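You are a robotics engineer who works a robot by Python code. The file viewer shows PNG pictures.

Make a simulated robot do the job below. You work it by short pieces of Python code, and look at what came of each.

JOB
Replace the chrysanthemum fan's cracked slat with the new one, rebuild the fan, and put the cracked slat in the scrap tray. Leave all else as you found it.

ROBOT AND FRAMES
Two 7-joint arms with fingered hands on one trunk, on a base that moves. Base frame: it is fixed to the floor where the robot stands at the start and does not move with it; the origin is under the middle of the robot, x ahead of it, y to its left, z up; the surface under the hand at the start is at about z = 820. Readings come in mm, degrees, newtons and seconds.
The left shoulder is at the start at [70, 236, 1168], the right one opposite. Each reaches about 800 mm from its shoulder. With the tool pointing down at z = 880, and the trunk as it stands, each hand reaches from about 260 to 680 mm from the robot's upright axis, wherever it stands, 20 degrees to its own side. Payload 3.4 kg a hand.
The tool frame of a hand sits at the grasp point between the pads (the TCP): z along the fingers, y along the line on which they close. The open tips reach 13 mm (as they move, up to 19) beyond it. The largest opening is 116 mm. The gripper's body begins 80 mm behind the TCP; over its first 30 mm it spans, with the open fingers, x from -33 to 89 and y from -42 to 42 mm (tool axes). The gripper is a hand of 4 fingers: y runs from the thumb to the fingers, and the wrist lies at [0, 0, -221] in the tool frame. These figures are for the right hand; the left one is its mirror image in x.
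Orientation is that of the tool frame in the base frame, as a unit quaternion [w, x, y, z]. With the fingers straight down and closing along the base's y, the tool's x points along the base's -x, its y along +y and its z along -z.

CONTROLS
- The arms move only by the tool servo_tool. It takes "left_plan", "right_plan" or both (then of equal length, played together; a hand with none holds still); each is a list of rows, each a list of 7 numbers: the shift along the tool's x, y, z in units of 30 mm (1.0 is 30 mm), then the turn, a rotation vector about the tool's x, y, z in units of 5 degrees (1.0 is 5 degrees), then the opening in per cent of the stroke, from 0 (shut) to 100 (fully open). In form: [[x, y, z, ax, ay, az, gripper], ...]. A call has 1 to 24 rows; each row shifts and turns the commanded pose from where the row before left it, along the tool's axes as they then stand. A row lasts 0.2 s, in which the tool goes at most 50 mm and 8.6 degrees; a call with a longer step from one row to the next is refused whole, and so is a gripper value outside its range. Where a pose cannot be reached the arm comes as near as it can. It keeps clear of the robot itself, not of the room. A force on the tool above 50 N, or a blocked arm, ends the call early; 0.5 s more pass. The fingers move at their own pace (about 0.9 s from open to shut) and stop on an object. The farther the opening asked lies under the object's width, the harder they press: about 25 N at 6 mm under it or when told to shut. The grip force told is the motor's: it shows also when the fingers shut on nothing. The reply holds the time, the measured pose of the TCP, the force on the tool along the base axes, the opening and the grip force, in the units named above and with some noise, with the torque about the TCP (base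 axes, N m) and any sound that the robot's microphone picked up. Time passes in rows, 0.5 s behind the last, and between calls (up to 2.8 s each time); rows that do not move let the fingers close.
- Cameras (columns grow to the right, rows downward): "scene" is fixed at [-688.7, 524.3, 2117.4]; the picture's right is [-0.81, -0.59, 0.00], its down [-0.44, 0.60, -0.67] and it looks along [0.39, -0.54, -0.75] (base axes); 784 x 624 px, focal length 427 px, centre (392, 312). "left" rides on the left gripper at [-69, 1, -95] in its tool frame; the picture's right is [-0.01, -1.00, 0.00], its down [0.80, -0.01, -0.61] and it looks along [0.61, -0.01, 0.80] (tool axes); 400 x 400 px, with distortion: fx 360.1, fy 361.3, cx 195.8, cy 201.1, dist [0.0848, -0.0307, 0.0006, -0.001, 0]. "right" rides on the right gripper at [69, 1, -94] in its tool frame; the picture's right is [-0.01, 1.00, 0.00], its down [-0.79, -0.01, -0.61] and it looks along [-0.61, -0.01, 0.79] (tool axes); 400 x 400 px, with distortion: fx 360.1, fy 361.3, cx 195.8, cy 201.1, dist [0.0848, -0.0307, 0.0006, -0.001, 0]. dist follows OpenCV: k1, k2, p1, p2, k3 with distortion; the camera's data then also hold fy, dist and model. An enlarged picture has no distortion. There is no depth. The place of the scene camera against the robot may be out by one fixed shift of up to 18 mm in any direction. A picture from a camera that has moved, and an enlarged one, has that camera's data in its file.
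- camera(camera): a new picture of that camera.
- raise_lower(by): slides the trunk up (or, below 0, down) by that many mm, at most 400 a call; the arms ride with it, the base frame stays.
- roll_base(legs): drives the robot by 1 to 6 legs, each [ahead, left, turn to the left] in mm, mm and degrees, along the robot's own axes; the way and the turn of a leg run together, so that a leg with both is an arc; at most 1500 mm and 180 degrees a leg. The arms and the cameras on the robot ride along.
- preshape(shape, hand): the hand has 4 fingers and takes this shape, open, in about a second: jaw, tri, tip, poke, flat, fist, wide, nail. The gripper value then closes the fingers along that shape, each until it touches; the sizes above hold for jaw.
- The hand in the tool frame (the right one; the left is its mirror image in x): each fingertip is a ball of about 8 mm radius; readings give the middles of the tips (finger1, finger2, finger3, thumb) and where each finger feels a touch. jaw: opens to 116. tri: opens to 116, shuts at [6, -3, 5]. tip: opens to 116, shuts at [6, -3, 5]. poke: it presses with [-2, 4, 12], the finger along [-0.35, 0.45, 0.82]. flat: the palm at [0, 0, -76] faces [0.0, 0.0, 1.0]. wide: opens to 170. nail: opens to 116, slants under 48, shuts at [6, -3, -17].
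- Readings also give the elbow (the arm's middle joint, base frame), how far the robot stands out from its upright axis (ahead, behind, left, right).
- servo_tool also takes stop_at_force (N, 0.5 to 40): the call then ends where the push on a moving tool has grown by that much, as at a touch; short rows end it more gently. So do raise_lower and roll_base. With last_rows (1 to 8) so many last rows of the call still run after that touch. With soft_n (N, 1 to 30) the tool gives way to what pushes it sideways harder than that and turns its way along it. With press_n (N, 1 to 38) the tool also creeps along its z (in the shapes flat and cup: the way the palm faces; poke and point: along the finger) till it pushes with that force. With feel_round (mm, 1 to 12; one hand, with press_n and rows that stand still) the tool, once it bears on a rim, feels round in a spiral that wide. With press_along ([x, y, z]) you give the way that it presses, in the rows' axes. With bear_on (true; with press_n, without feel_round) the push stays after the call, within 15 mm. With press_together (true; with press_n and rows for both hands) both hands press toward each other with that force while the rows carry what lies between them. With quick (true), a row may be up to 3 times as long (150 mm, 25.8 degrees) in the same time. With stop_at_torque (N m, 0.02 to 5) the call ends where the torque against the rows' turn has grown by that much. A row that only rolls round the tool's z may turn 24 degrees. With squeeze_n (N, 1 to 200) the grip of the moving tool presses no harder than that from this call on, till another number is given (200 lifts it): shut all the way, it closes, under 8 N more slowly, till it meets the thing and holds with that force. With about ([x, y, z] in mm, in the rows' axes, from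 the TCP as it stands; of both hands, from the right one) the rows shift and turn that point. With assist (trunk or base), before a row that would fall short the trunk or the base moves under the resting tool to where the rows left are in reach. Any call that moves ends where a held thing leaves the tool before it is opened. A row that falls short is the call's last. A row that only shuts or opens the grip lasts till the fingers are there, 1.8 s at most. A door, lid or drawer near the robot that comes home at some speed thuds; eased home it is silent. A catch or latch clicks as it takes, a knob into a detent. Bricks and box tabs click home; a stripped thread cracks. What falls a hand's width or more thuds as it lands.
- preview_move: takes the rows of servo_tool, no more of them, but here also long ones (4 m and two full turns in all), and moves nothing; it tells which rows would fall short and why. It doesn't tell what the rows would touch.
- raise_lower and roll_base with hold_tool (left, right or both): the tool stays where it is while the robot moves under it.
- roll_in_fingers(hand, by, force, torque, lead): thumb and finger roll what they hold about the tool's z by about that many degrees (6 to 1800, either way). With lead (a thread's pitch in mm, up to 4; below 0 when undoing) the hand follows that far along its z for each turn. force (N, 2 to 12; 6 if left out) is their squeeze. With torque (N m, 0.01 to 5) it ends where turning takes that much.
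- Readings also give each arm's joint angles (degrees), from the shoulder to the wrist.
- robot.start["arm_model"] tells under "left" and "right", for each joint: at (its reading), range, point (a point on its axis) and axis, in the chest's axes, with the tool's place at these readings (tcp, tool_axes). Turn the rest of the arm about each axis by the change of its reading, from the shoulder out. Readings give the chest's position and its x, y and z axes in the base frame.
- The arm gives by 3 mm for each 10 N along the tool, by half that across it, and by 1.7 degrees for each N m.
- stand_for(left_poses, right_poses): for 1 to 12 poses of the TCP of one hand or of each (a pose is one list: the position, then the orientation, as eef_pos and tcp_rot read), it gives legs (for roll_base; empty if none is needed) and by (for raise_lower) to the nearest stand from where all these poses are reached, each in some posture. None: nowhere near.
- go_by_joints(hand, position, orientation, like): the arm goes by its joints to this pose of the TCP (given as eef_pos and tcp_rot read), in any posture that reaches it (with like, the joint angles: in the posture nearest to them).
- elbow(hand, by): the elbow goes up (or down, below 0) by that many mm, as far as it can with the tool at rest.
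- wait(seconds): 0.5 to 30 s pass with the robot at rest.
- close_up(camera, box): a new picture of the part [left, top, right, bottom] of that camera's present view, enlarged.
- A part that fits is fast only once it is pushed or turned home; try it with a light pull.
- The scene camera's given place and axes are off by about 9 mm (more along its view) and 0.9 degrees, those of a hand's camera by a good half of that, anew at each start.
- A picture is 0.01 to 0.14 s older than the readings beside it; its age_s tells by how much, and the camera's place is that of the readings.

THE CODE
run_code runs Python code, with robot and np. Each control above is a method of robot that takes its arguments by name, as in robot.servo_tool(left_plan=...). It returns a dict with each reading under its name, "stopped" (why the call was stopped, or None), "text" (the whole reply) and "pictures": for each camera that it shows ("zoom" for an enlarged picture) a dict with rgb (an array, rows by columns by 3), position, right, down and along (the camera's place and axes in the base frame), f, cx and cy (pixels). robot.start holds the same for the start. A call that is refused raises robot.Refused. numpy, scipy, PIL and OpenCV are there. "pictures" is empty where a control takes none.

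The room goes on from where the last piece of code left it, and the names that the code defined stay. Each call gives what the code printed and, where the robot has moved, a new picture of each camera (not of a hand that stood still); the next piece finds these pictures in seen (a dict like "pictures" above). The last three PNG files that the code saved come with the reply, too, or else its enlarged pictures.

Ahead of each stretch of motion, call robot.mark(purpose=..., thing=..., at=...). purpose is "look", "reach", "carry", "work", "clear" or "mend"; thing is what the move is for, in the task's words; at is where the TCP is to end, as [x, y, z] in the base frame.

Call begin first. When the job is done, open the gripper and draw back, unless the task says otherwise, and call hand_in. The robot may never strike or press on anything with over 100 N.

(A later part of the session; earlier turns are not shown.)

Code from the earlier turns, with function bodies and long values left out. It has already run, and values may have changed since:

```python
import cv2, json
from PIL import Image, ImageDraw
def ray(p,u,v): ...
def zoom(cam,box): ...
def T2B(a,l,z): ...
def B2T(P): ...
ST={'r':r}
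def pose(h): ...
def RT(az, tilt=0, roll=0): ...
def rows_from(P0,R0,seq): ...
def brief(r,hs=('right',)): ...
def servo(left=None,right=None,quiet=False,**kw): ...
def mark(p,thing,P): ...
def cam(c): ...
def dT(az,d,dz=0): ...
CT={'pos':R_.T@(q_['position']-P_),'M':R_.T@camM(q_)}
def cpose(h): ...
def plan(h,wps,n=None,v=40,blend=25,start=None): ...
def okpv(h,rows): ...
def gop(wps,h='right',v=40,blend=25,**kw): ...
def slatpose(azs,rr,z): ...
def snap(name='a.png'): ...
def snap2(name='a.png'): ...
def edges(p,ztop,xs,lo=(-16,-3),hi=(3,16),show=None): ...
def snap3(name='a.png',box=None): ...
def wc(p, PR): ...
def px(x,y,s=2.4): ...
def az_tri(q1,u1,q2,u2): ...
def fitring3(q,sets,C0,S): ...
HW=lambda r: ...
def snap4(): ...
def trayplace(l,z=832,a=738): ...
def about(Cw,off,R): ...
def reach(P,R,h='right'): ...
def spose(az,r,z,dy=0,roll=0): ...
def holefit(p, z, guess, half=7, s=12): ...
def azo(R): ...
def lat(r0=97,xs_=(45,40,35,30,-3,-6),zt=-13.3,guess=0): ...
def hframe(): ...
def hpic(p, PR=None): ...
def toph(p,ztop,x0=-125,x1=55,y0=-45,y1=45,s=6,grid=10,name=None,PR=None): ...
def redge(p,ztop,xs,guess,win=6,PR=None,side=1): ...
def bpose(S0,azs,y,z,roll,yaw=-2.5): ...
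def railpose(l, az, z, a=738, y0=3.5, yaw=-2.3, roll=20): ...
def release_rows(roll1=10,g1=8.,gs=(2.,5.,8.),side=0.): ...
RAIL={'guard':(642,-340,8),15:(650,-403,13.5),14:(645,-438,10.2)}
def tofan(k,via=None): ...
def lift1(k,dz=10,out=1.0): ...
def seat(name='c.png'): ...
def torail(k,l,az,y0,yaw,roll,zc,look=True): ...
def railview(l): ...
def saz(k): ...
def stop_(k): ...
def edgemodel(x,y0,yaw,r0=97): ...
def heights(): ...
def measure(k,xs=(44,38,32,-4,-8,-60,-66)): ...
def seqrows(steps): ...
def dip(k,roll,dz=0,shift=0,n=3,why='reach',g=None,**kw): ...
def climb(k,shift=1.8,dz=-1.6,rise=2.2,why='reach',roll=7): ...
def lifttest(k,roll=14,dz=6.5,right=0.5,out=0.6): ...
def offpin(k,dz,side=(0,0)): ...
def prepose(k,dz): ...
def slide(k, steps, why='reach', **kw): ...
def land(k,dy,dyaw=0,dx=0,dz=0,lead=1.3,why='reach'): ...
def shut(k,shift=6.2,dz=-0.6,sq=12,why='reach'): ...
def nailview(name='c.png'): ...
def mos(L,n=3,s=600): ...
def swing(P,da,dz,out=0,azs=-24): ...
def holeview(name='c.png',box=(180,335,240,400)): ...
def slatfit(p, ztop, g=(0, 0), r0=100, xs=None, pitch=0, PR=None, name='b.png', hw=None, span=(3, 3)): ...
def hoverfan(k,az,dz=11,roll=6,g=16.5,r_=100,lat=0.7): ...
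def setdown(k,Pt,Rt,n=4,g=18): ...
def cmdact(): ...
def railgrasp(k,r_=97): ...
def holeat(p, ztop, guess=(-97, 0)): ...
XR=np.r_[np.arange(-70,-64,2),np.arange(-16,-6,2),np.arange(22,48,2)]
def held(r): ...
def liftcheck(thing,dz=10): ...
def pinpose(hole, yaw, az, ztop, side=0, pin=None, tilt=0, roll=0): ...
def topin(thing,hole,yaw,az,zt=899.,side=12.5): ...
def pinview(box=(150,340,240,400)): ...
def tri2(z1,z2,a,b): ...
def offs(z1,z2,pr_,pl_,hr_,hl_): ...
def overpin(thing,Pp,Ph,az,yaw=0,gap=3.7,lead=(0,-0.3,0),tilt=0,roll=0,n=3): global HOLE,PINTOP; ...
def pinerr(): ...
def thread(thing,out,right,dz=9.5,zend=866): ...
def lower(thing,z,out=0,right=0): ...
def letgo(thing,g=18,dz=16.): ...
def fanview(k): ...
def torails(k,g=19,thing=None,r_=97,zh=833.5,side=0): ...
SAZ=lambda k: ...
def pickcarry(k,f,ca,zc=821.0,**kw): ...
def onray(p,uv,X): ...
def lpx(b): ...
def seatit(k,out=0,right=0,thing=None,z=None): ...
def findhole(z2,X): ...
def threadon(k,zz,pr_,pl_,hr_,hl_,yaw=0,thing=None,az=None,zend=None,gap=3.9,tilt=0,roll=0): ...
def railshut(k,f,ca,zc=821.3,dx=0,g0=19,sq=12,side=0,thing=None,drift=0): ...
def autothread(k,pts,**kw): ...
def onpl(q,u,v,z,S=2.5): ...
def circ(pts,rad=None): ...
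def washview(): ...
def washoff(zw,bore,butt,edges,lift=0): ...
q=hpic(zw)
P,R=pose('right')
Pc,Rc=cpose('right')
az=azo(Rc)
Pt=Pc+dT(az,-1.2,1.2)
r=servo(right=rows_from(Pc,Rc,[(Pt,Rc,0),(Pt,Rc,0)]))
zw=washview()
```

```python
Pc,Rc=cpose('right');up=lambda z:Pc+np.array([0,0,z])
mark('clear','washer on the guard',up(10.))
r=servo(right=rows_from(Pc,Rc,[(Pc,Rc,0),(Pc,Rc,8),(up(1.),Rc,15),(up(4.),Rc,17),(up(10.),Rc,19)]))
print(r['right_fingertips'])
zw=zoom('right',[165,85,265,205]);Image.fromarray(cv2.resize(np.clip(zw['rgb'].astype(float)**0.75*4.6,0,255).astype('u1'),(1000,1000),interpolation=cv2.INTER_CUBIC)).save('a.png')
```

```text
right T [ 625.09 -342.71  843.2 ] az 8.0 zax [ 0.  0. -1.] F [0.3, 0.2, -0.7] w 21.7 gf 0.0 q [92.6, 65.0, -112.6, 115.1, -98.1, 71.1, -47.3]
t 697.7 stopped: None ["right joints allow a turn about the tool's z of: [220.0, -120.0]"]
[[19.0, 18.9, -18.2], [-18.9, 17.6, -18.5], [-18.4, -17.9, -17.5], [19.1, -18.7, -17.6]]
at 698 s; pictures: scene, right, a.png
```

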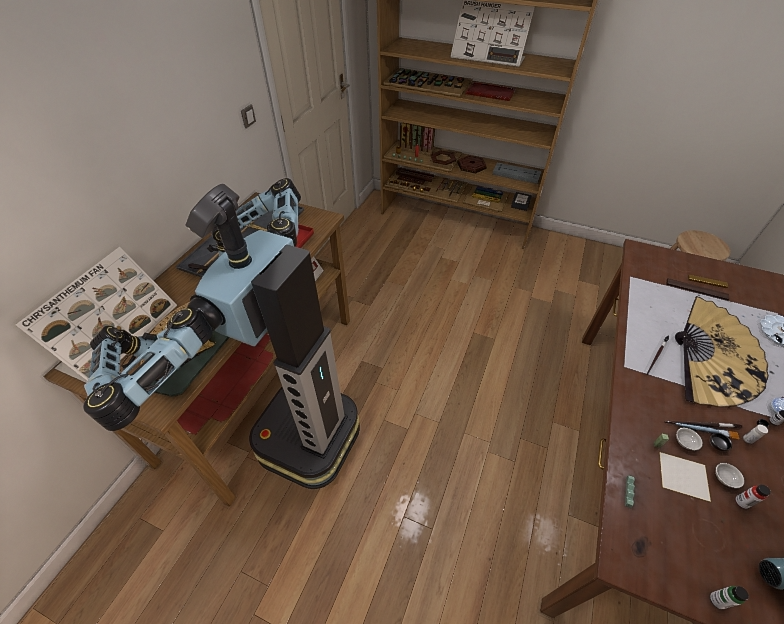

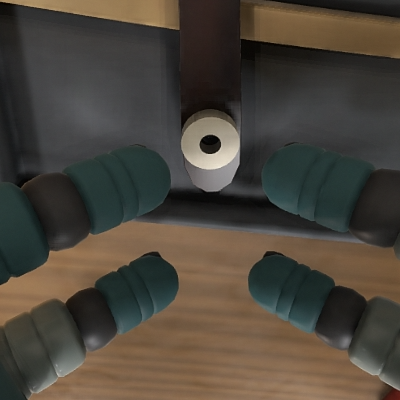

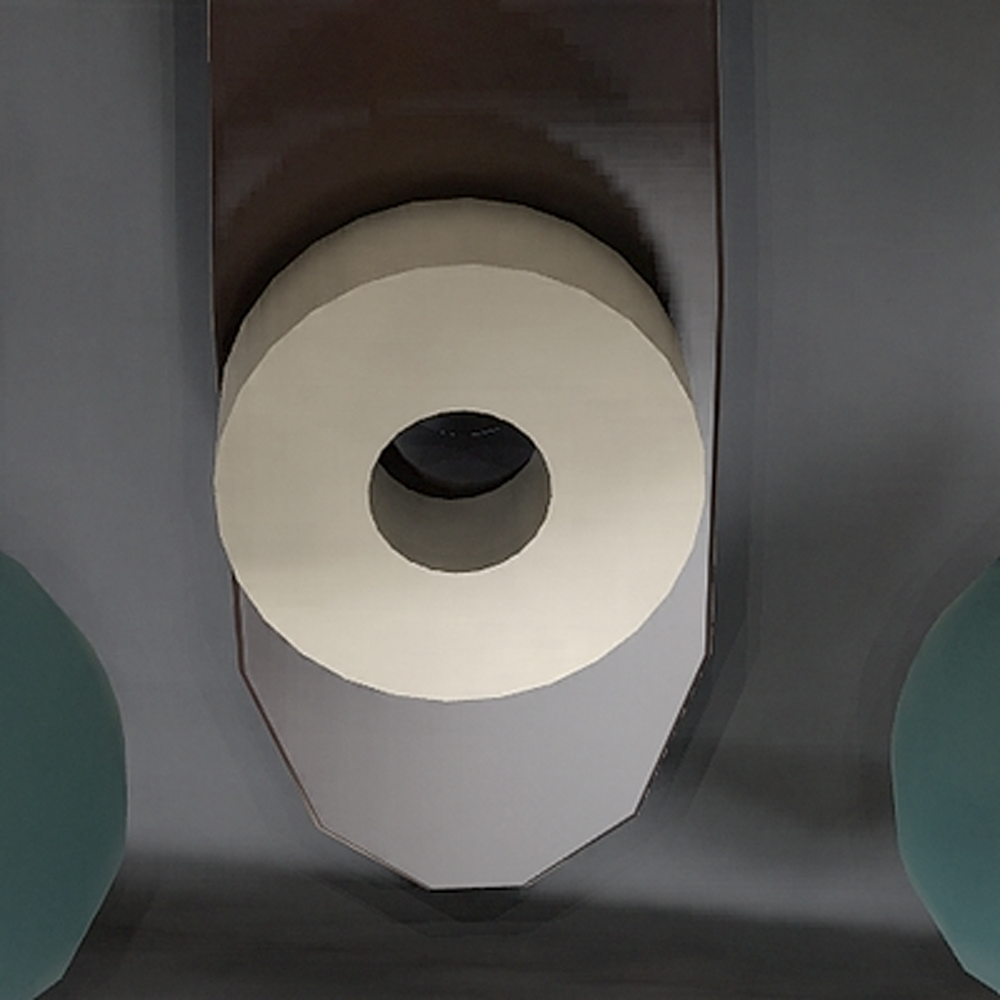

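```python
print(zw['rgb'].shape)
o=washoff(zw,[(370,490),(461,408),(552,490),(461,573)],[(430,888),(525,885)],[(213,20),(716,20)])
P,R=pose('right');az=azo(R)
q=hpic(zw);z=P[2]-837.7
print('outer',circ([onpl(q,*p,z-5) for p in [(216,480),(461,264),(707,480),(461,702)]]))
print('edges',[onpl(q,*p,z).round(2) for p in [(213,20),(716,20),(243,660),(707,655),(320,823),(634,813)]])
pr=cam('right');toph(pr,837.7,x0=-30,x1=110,name='b.png')
zz_=zoom('right',[195,125,227,157]);Image.fromarray(cv2.resize(np.clip(zz_['rgb'].astype(float)**0.6*12,0,255).astype('u1'),(900,900),interpolation=cv2.INTER_CUBIC)).save('c.png')
print(XR)
```

```text
(400, 400, 3)
bore [17.74 -0.94  3.11] butt [-2.49  0.2 ] edge mid [32.14 -0.81] hole [18.35 -0.41] offset [0.61 0.53]
outer [17.67 -0.93  8.32]
edges [array([32.26, -8.91]), array([32.02,  7.29]), array([ 8.08, -8.68]), array([8.01, 8.53]), array([ 0.65, -5.93]), array([0.91, 6.17])]
[-70 -68 -66 -16 -14 -12 -10  -8  22  24  26  28  30  32  34  36  38  40
  42  44  46]
at 698 s; pictures: b.png, c.png
```

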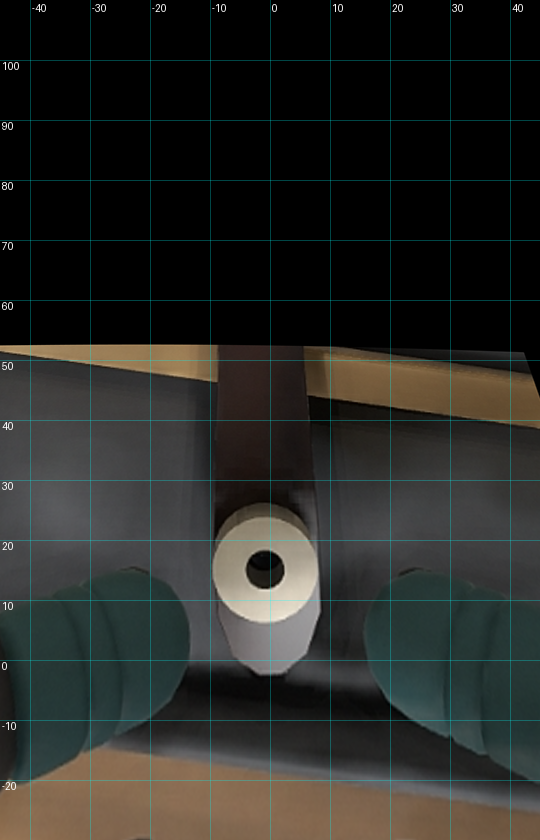

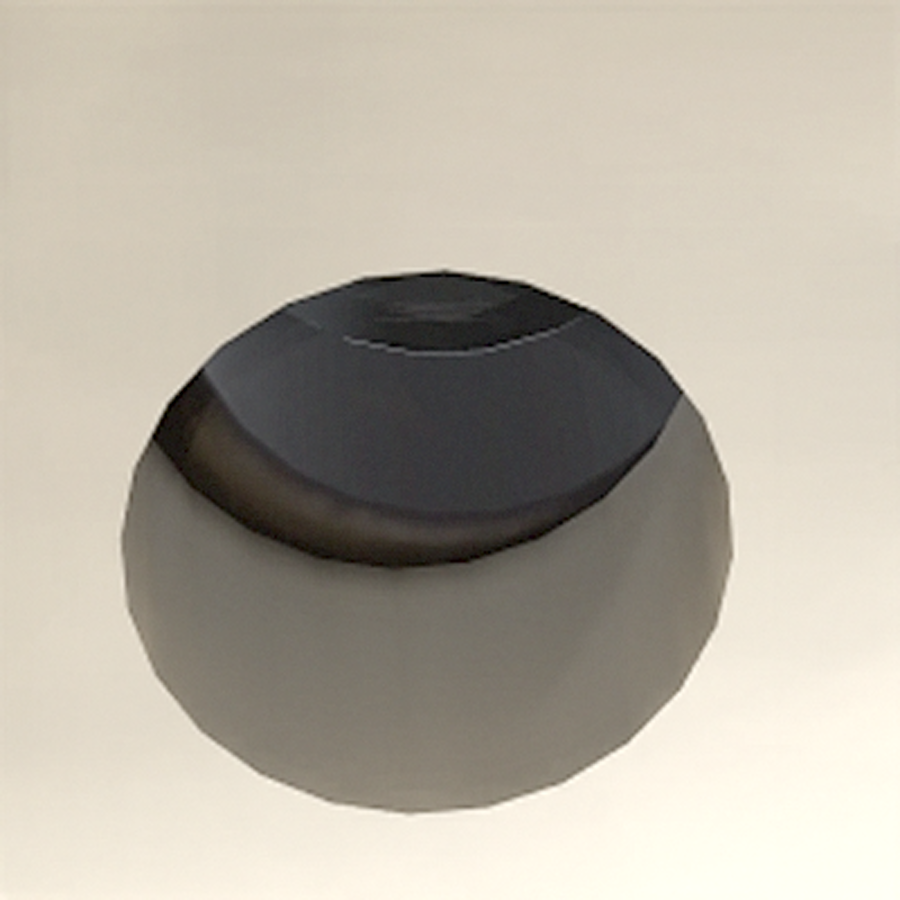

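```python
P,R=pose('right');az=azo(R)
Hg=P+dT(az,18.35)+dT(az-90,-0.41);azg=az+1.67;Th=B2T(Hg);print(Th,azg)
RAIL['guard']=(Th[0],Th[1],azg)
Pg,Rg=railgrasp('guard',92);mark('reach','top guard',Pg)
Ph=Pg*np.array([1,1,0])+np.array([0,0,834.])
Pc,Rc=cpose('right')
r=gop([(Pc+dT(azg,40,3),Rg,20),(Ph+dT(azg,-25,10),Rg,20),(Ph,Rg,20)],v=30,blend=20)
print(r['right_fingertips']);cmdact()
pr=cam('right');toph(pr,837.7,name='b.png');None
```

```text
[ 643.21 -339.75  843.2 ] 9.689960968210794
right T [ 732.73 -322.81  835.8 ] az 9.7 zax [-0.01 -0.   -1.  ] F [-0.5, -0.8, 0.6] w 23.6 gf 0.0 q [89.1, 44.7, -108.8, 85.0, -88.8, 70.7, -60.2]
t 699.2 stopped: None ["right joints allow a turn about the tool's z of: [230.0, -110.0]"]
[[19.4, 20.0, -17.0], [-19.7, 20.2, -17.4], [-19.1, -18.7, -17.8], [19.2, -20.2, -18.6]]
cmd-act (out,right,up) [ 1.1  0.8 -2. ]
at 699 s; pictures: scene, right, b.png
```

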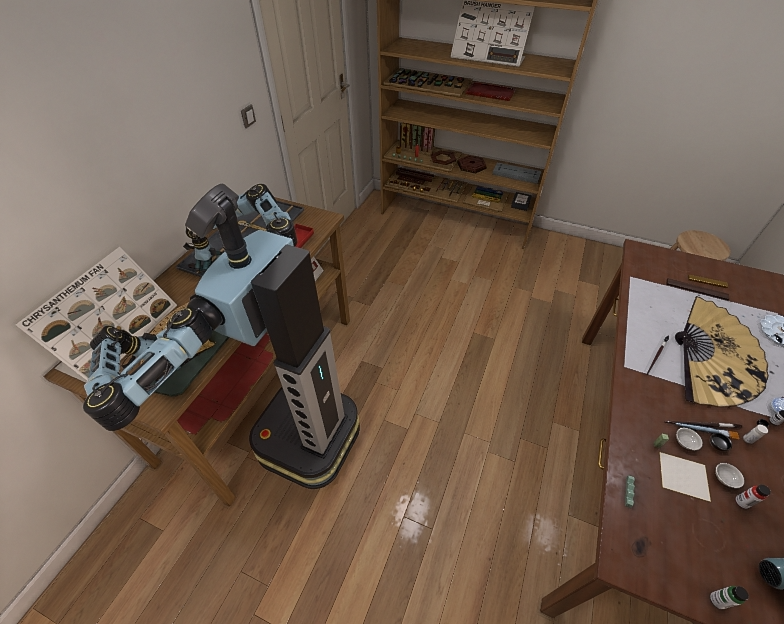

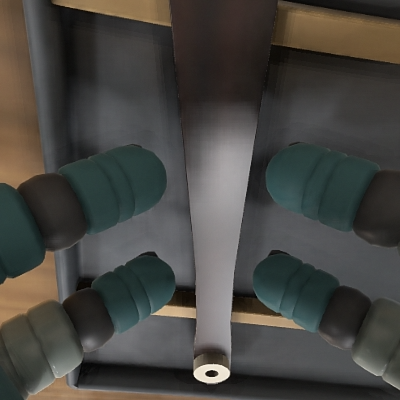

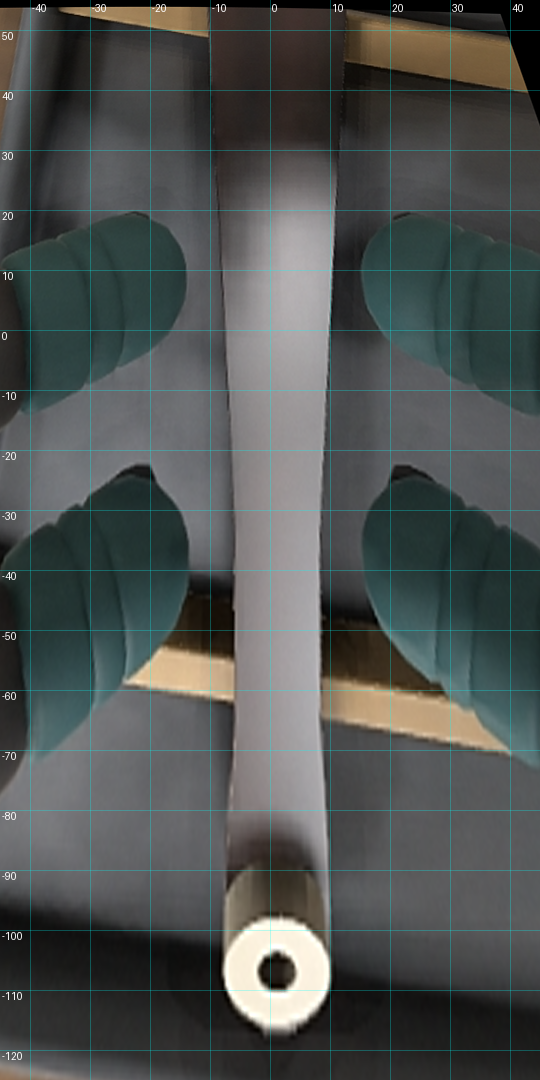

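```python
ca=cmdact()
zwash0=zoom('right',[180,340,240,400])
r=railshut('guard',(1.15,0.0,1),ca,zc=821.8,g0=22,sq=12,thing='top guard')
print(held(r))
zwash1=zoom('right',[180,340,240,400])
Image.fromarray(np.hstack([cv2.resize(zwash0['rgb'],(700,700)),cv2.resize(zwash1['rgb'],(700,700))])).save('a.png')
```

```text
cmd-act (out,right,up) [ 1.1  0.8 -2. ]
right T [ 733.19 -324.86  824.1 ] az 9.8 zax [ 0.01  0.01 -1.  ] F [0.0, -0.3, 5.4] w 11.8 gf 7.6 q [87.9, 44.7, -109.1, 84.6, -89.7, 68.9, -60.2]
t 702.0 stopped: None ['right_touch: [[20.7, 10.0, -10.8], [-15.9, 7.9, -12.3], [-15.2, -8.2, -12.5], [21.1, -10.0, -11.1]]', "right joints allow a turn about the tool's z of: [230.0, -110.0]"]
[[18.9, 12.5, -19.0], [-19.8, 10.9, -19.2], [-19.1, -12.4, -18.9], [19.6, -13.3, -18.1]]
tips (y,z): [(12.6, 843.2), (11.0, 843.1), (-12.3, 842.9), (-13.2, 842.4)]
cmd-act (out,right,up) [-0.   0.  -2.2]
True
at 702 s; pictures: scene, right, c.png, a.png
```

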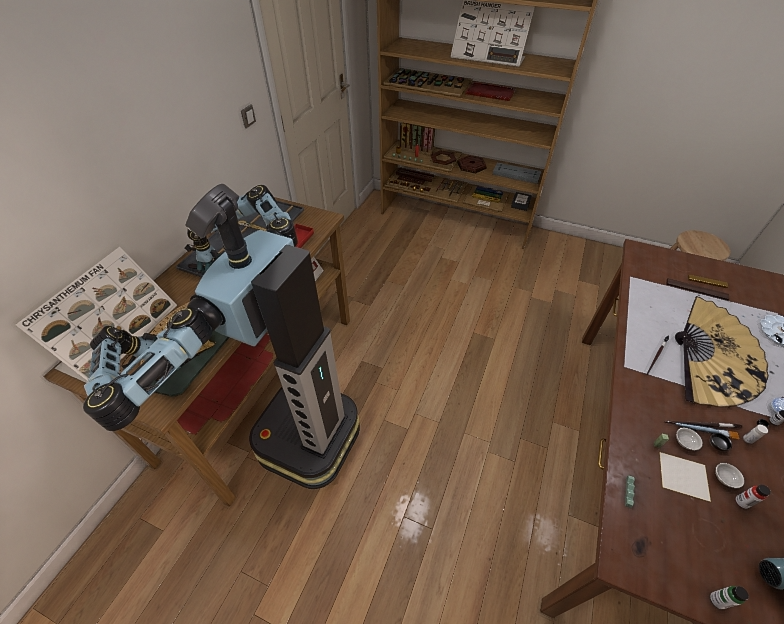

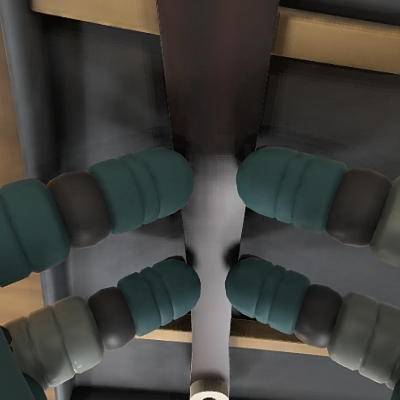

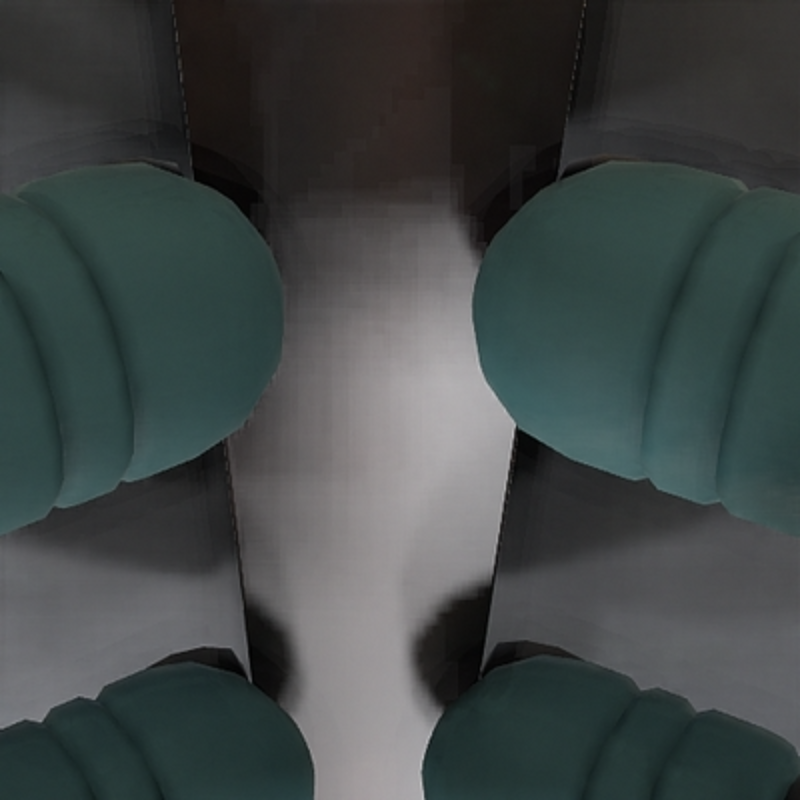

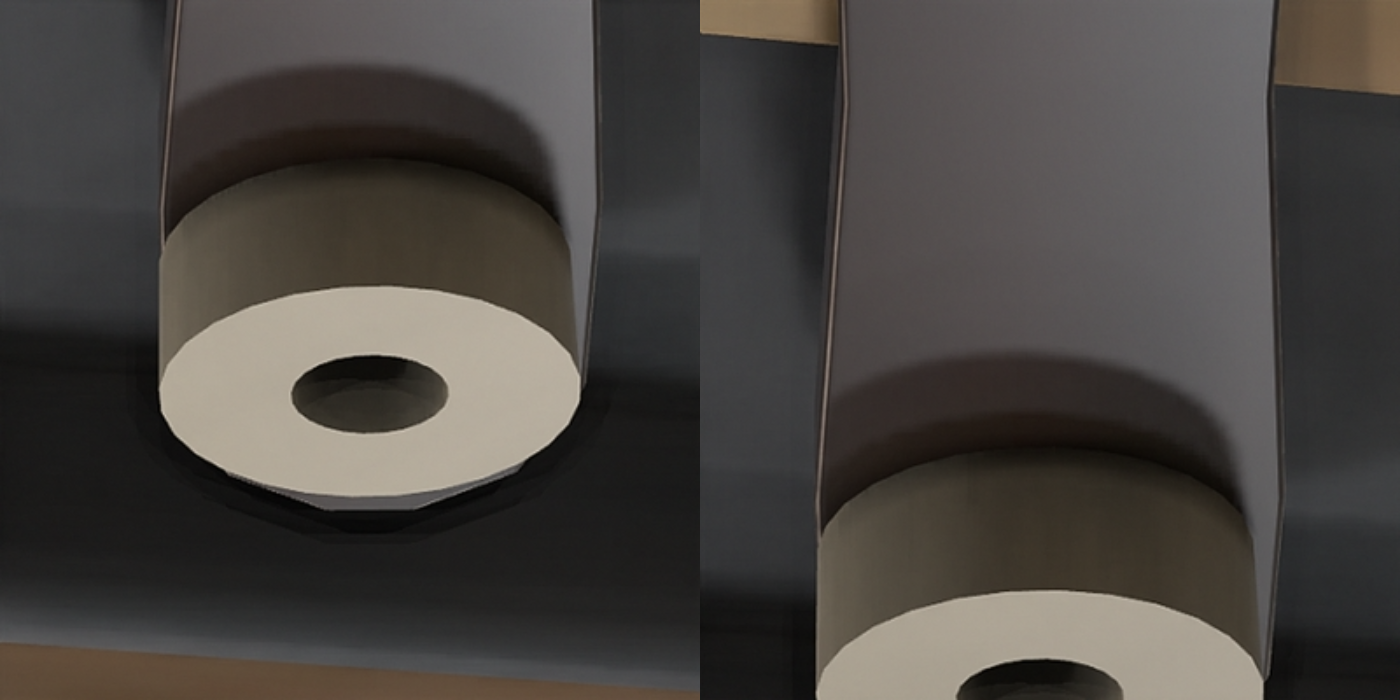

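```python
Pc,Rc=cpose('right');P=pose('right')[0];Pt=Pc*np.array([1,1,0])+np.array([0,0,P[2]+10]);mark('carry','top guard with the washer',Pt)
z0=zoom('right',[140,110,300,290])['rgb']
r=servo(right=plan('right',[(Pt,Rc,0)],n=4));z1=zoom('right',[140,110,300,290])['rgb']
print(r['right_fingertips'],held(r));cmdact()
zwash2=zoom('right',[180,340,240,400])
Image.fromarray(np.hstack([cv2.resize(zwash1['rgb'],(700,700)),cv2.resize(zwash2['rgb'],(700,700))])).save('a.png')
Image.fromarray(np.hstack([cv2.resize(z0,(700,700)),cv2.resize(z1,(700,700))])).save('b.png')
```

```text
right T [ 734.71 -324.49  834.7 ] az 9.8 zax [ 0.  0. -1.] F [-0.2, 0.1, -0.5] w 10.8 gf 12.0 q [88.9, 45.2, -108.6, 85.4, -89.3, 70.3, -60.1]
t 703.3 stopped: None ['right_touch: [[22.3, 9.7, -10.1], [-14.6, 7.9, -10.6], [-14.3, -8.5, -11.0], [23.2, -9.9, -10.1]]', "right joints allow a turn about the tool's z of: [230.0, -110.0]"]
[[19.0, 11.8, -18.1], [-19.8, 10.9, -19.2], [-19.1, -12.4, -18.9], [19.6, -13.3, -18.1]] True
cmd-act (out,right,up) [-2.  -0.1 -0.8]
at 703 s; pictures: scene, right, a.png, b.png
```

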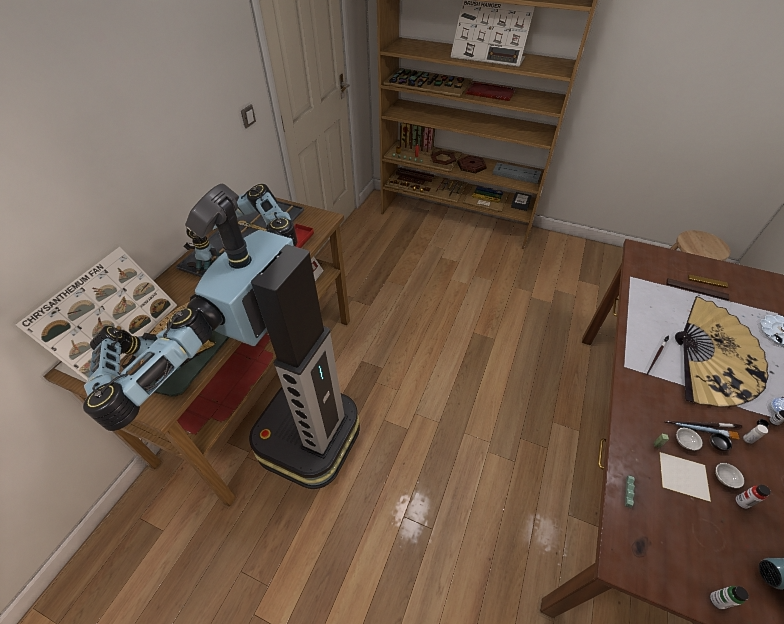

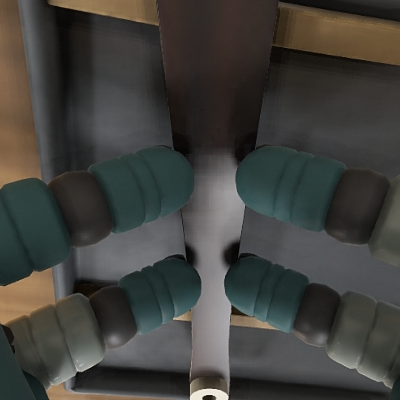

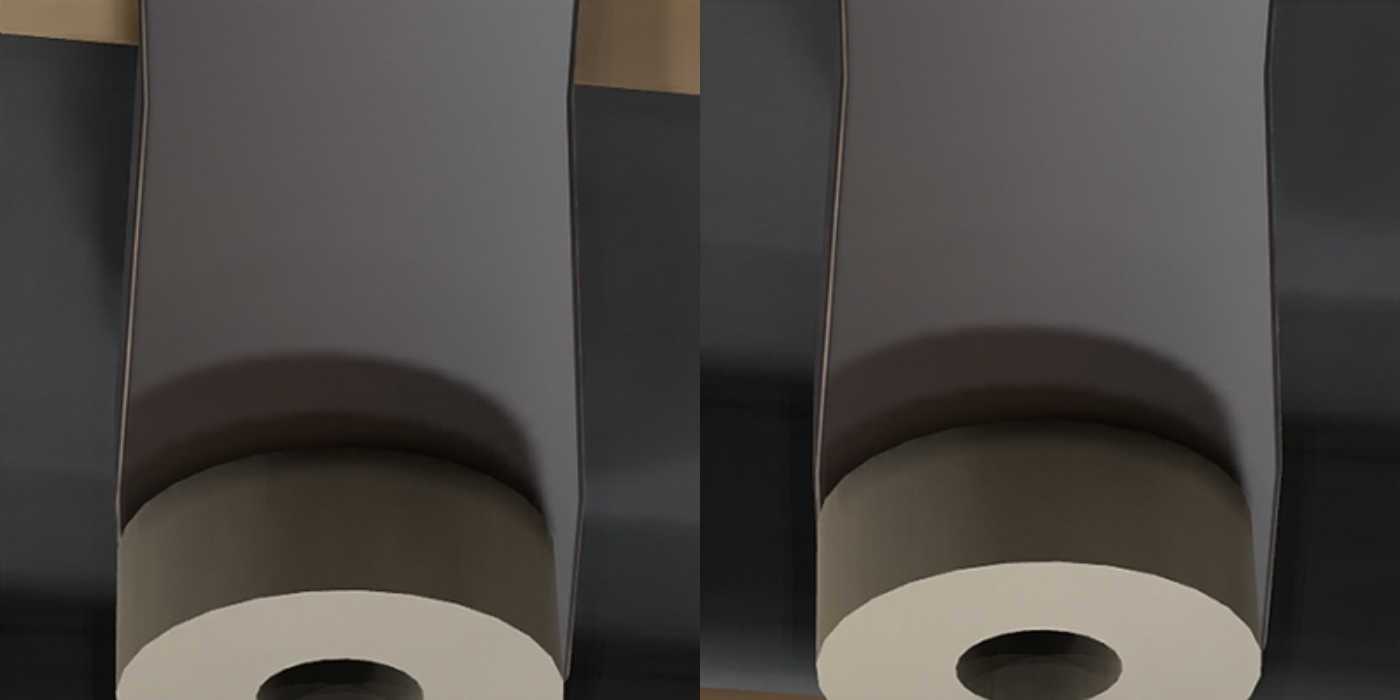

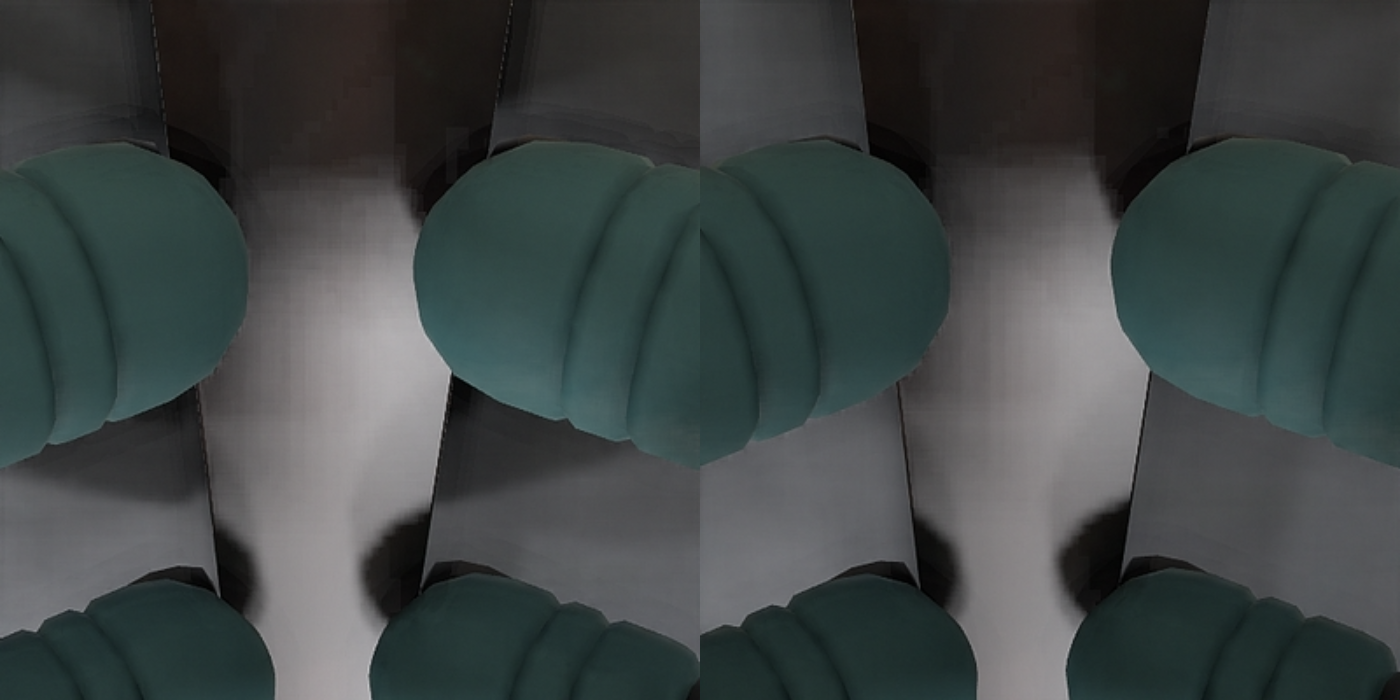

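```python
P,R=pose('right');q=hpic(zwash2);S=700/400
o,d=ray(q,(1038-700)/S-.5,667/S-.5);X=o+d*(-92.8-o[0])/d[0];print('bore top, level frame',X.round(2))
oL,dL=ray(q,(817-700)/S-.5,667/S-.5);oR,dR=ray(q,(1261-700)/S-.5,667/S-.5);print('width',np.linalg.norm((oL+dL*(-92.8-oL[0])/dL[0])-(oR+dR*(-92.8-oR[0])/dR[0])))
hole=np.array([-92.3,X[1]+0.4,X[2]+5])
P0,R0=cpose('right');AZG=-67.8
Ps,Rs=pinpose(hole,0,AZG,899.0,13.5);mark('carry','top guard with the washer',pinpose(hole,0,AZG,877)[0]);Tp=B2T(P0);a0=azo(R0);a1=azo(Rs)
print(B2T(Ps))
r=gop([(T2B(Tp[0]-8,Tp[1]+20,878),R0,0),(T2B(640,-200,910),RT(a0+0.6*(a1-a0)),0),(Ps+dT(AZG-90,28,12),Rs,0),(Ps,Rs,0)],v=27,blend=35)
print(r['right_fingertips']);cmdact();zz=pinview()
```

```text
bore top, level frame [-92.8   -0.78 -18.36]
width 16.219820697350137
[484.03 -62.7  885.64]
right T [483.45 -62.77 884.  ] az -67.5 zax [-0. -0. -1.] F [0.8, 0.2, -0.3] w 10.8 gf 11.6 q [94.9, 13.8, -105.2, 124.0, -93.8, 75.7, 87.0]
t 710.0 stopped: None ['right_touch: [[22.7, 9.8, -9.8], [-14.3, 8.8, -9.7], [-14.3, -9.6, -10.6], [23.4, -9.7, -9.9]]', "right joints allow a turn about the tool's z of: [80.0, -260.0]"]
[[19.0, 11.8, -18.1], [-19.8, 10.9, -19.2], [-18.7, -11.1, -18.4], [19.6, -13.3, -18.1]]
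cmd-act (out,right,up) [ 0.  -0.1  1.1]
at 710 s; pictures: scene, right, c.png
```

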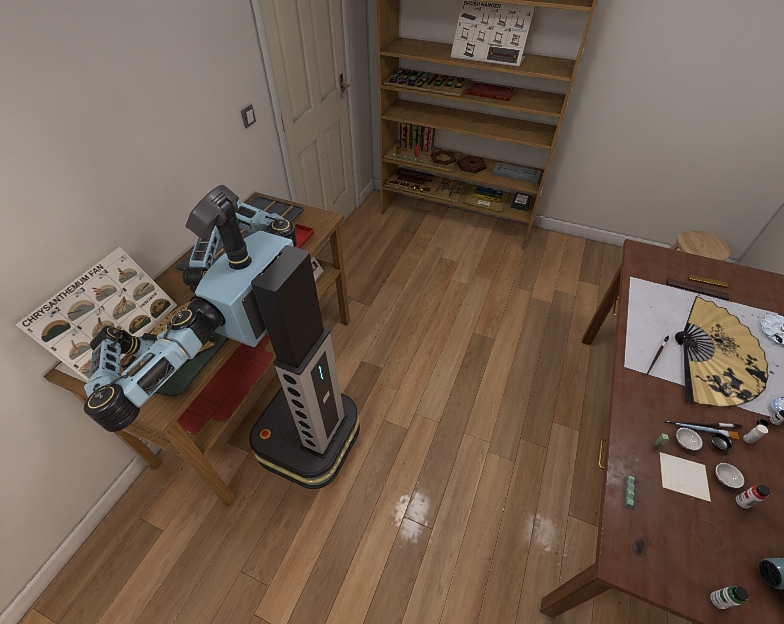

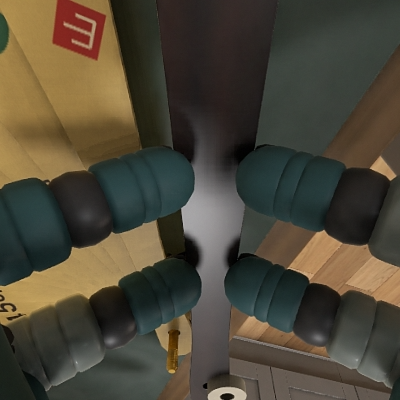

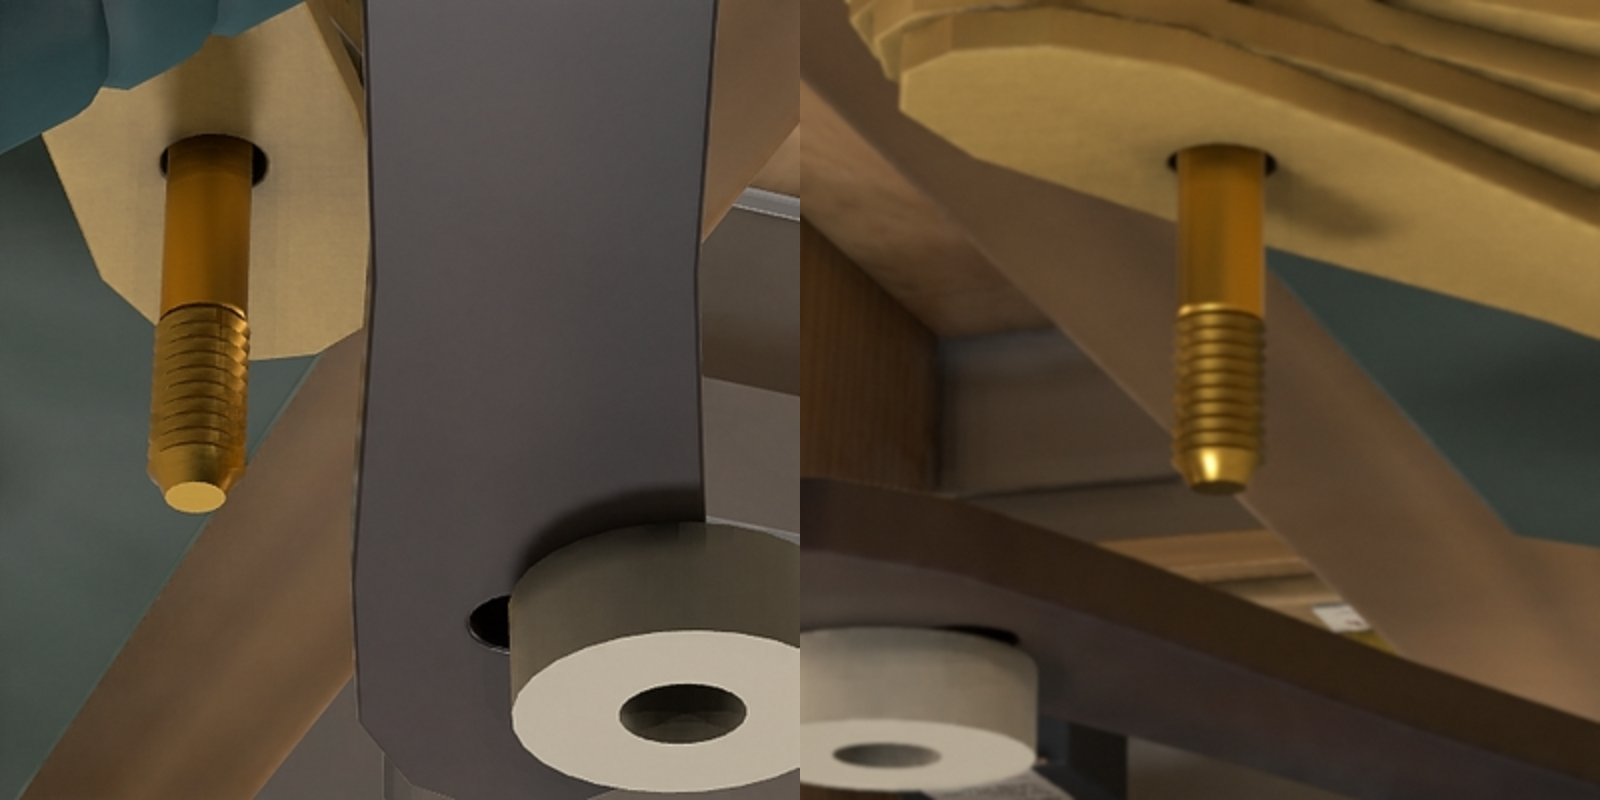

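```python
zz2=pinview(box=(180,330,250,400))
zl=zoom('left',[135,180,205,250]);Image.fromarray(cv2.resize(zl['rgb'][::-1,::-1],(900,900))).save('a.png')
pl=cam('left');pr=cam('right')
Image.fromarray(cv2.resize(pl['rgb'],(900,900))).save('b.png')
brief(ST['r'],['left']);PL,RL=pose('left');print(RL.round(3),[B2T(RL[:,i]).round(3) for i in range(3)]);print(B2T(np.array(pl['position'])))
q=wc(pr,pose('right'))
for uv in[(300,170),(260,270),(236,310)]:
    o,d=ray(q,*uv);print(uv,B2T(o+d*(820.5-o[2])/d[2]))
print(CT)
```

```text
left T [498.54 147.29 924.6 ] az -107.9 zax [-0.06 -0.56 -0.83] F [0.5, 0.3, -0.8] w 115.6 gf 0.2 q [77.6, 95.4, -90.7, 135.0, -64.8, 69.0, 13.6]
t 710.0 stopped: None ['right_touch: [[22.7, 9.8, -9.8], [-14.3, 8.8, -9.7], [-14.3, -9.6, -10.6], [23.4, -9.7, -9.9]]', "right joints allow a turn about the tool's z of: [80.0, -260.0]"]
[[-0.08 -0.99 -0.06]
 [-0.82  0.1  -0.56]
 [ 0.56  0.   -0.83]] [array([-0.26, -0.79,  0.56]), array([-0.95,  0.31,  0.  ]), array([-0.18, -0.53, -0.83])]
[530.42 252.78 964.3 ]
(300, 170) [426.41 -50.74 820.5 ]
(260, 270) [409.67  23.38 820.5 ]
(236, 310) [405.91  66.3  820.5 ]
{'pos': array([ 68.21,  -5.36, -90.21]), 'M': array([[-0.01, -0.79, -0.62],
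       [ 1.  , -0.01,  0.  ],
       [-0.01, -0.62,  0.79]])}
at 710 s; pictures: c.png, a.png, b.png
```

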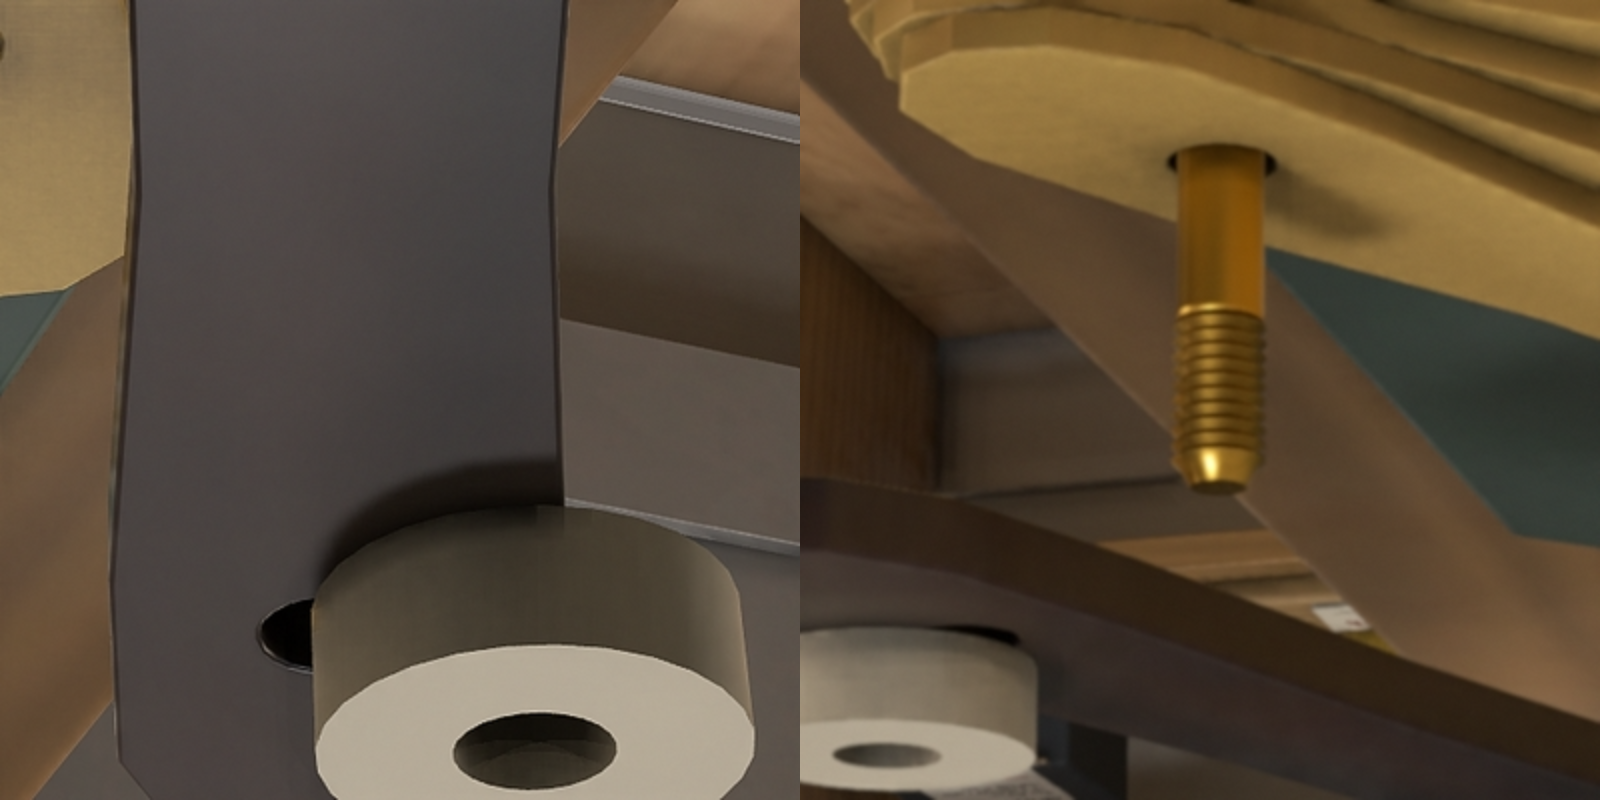

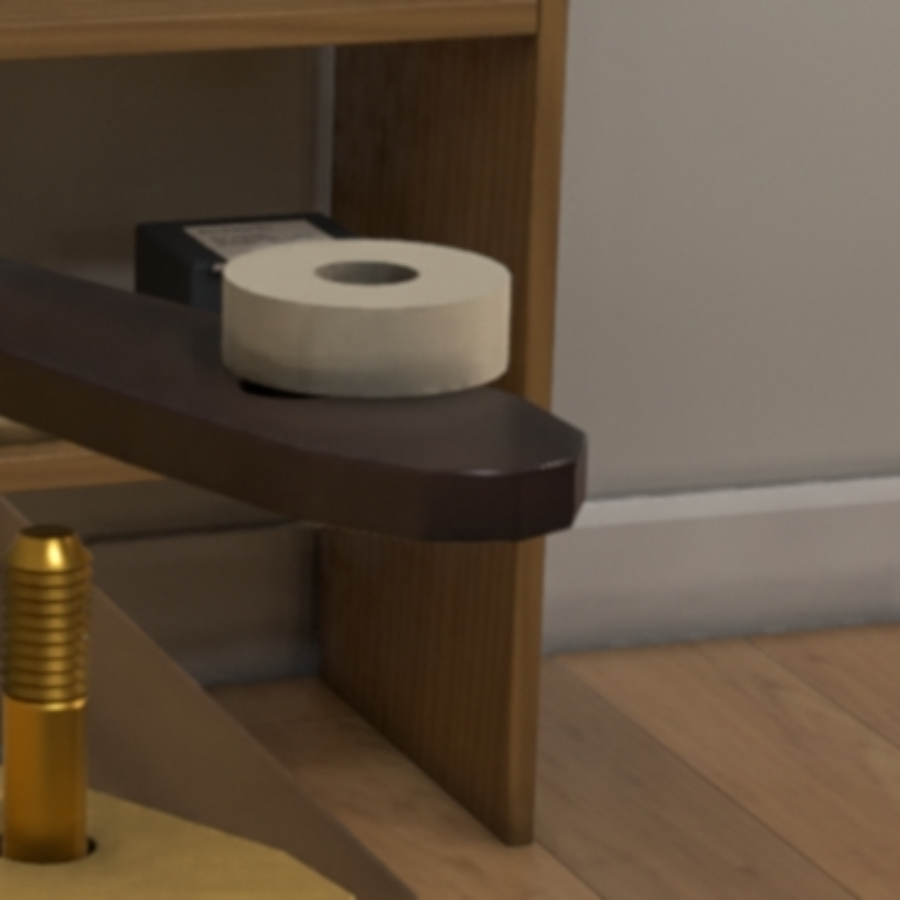

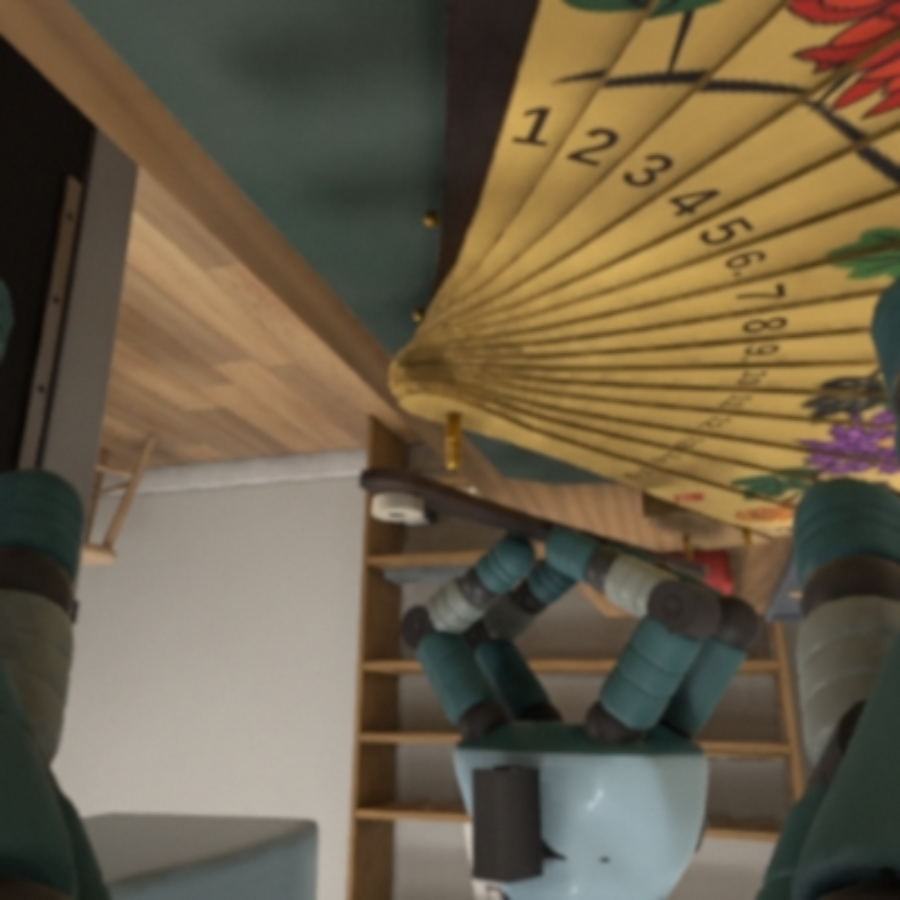

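```python
pr_=(195,497);pl_=(1219,487)
Pp,res=tri2(*zz,pr_,pl_);print('pin',B2T(Pp),res)
Wt,res=tri2(*zz,(683,714),(887,755));print('washer top',B2T(Wt),res);P,R=pose('right');print('in right tool',(R.T@(Wt-P)).round(2))
zn=zoom('left',[205,215,285,295]);Image.fromarray(cv2.resize(np.clip(zn['rgb'][::-1,::-1].astype(float)**0.75*5,0,255).astype('u1'),(1000,1000),interpolation=cv2.INTER_CUBIC)).save('a.png')
for hd,ti in[(-70,12),(-70,8),(-80,12),(-70,16)]:
    Rl=RT(hd,ti);Pl=Wt+np.array([0,0,-2.5])-Rl@np.array([-19,0,-8.8])
    rows=plan('left',[(Pl+dT(hd,-25,30),Rl,30),(Pl+np.array([0,0,12.]),Rl,30),(Pl,Rl,30)],v=25,blend=15)
    t=robot.preview_move(left_plan=rows)['text'];print(hd,ti,B2T(Pl),len(rows),t[:400])
```

```text
pin [463.4   29.26 891.69] [0.57, 0.57]
washer top [441.82  20.19 902.41] [0.01, 0.01]
in right tool [-92.57   6.83 -18.38]
-70 12 [448.8    1.   895.25] 14 left hand would fall short: row 4, 5, 6, 7, 8, 9, 10, 11, 12 (row 4: joint 4 at its end (1 is at the shoulder); short by 8.0 mm and 2.0 degrees; the last pose is in reach with the trunk moved by 100.0 mm; with assist the robot looks for a place from which the rows are in reach)
left fingertips at the last pose, as now bent (base frame): [[373.0, 78.0, 886.0], [393.0, 47.0, 895.0], [504.0, 118.0, 8
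-70 8 [448.67   1.36 893.84] 15 left hand would fall short: row 4, 5, 6, 7, 8, 9, 10, 11, 12, 13 (row 4: joint 4 at its end (1 is at the shoulder); short by 5.0 mm and 1.0 degrees; the last pose is in reach with the trunk moved by 100.0 mm; with assist the robot looks for a place from which the rows are in reach)
left fingertips at the last pose, as now bent (base frame): [[372.0, 78.0, 886.0], [393.0, 47.0, 892.0], [504.0, 118.
-80 12 [445.37   0.08 895.25] 12 left hand would fall short: row 4, 5, 6, 7, 8, 9, 10 (row 4: joint 4 at its end (1 is at the shoulder); short by 17.0 mm and 4.0 degrees; the last pose is in reach with the trunk moved by 100.0 mm; with assist the robot looks for a place from which the rows are in reach)
left fingertips at the last pose, as now bent (base frame): [[367.0, 88.0, 886.0], [381.0, 54.0, 895.0], [503.0, 104.0, 894.0], 
-70 16 [448.9    0.75 896.69] 14 left hand would fall short: row 4, 5, 6, 7, 8, 9, 10, 11, 12 (row 4: joint 4 at its end (1 is at the shoulder); short by 8.0 mm and 2.0 degrees; the last pose is in reach with the trunk moved by 100.0 mm; with assist the robot looks for a place from which the rows are in reach)
left fingertips at the last pose, as now bent (base frame): [[374.0, 77.0, 886.0], [393.0, 46.0, 898.0], [504.0, 117.0, 8
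at 710 s; pictures: scene, a.png
```

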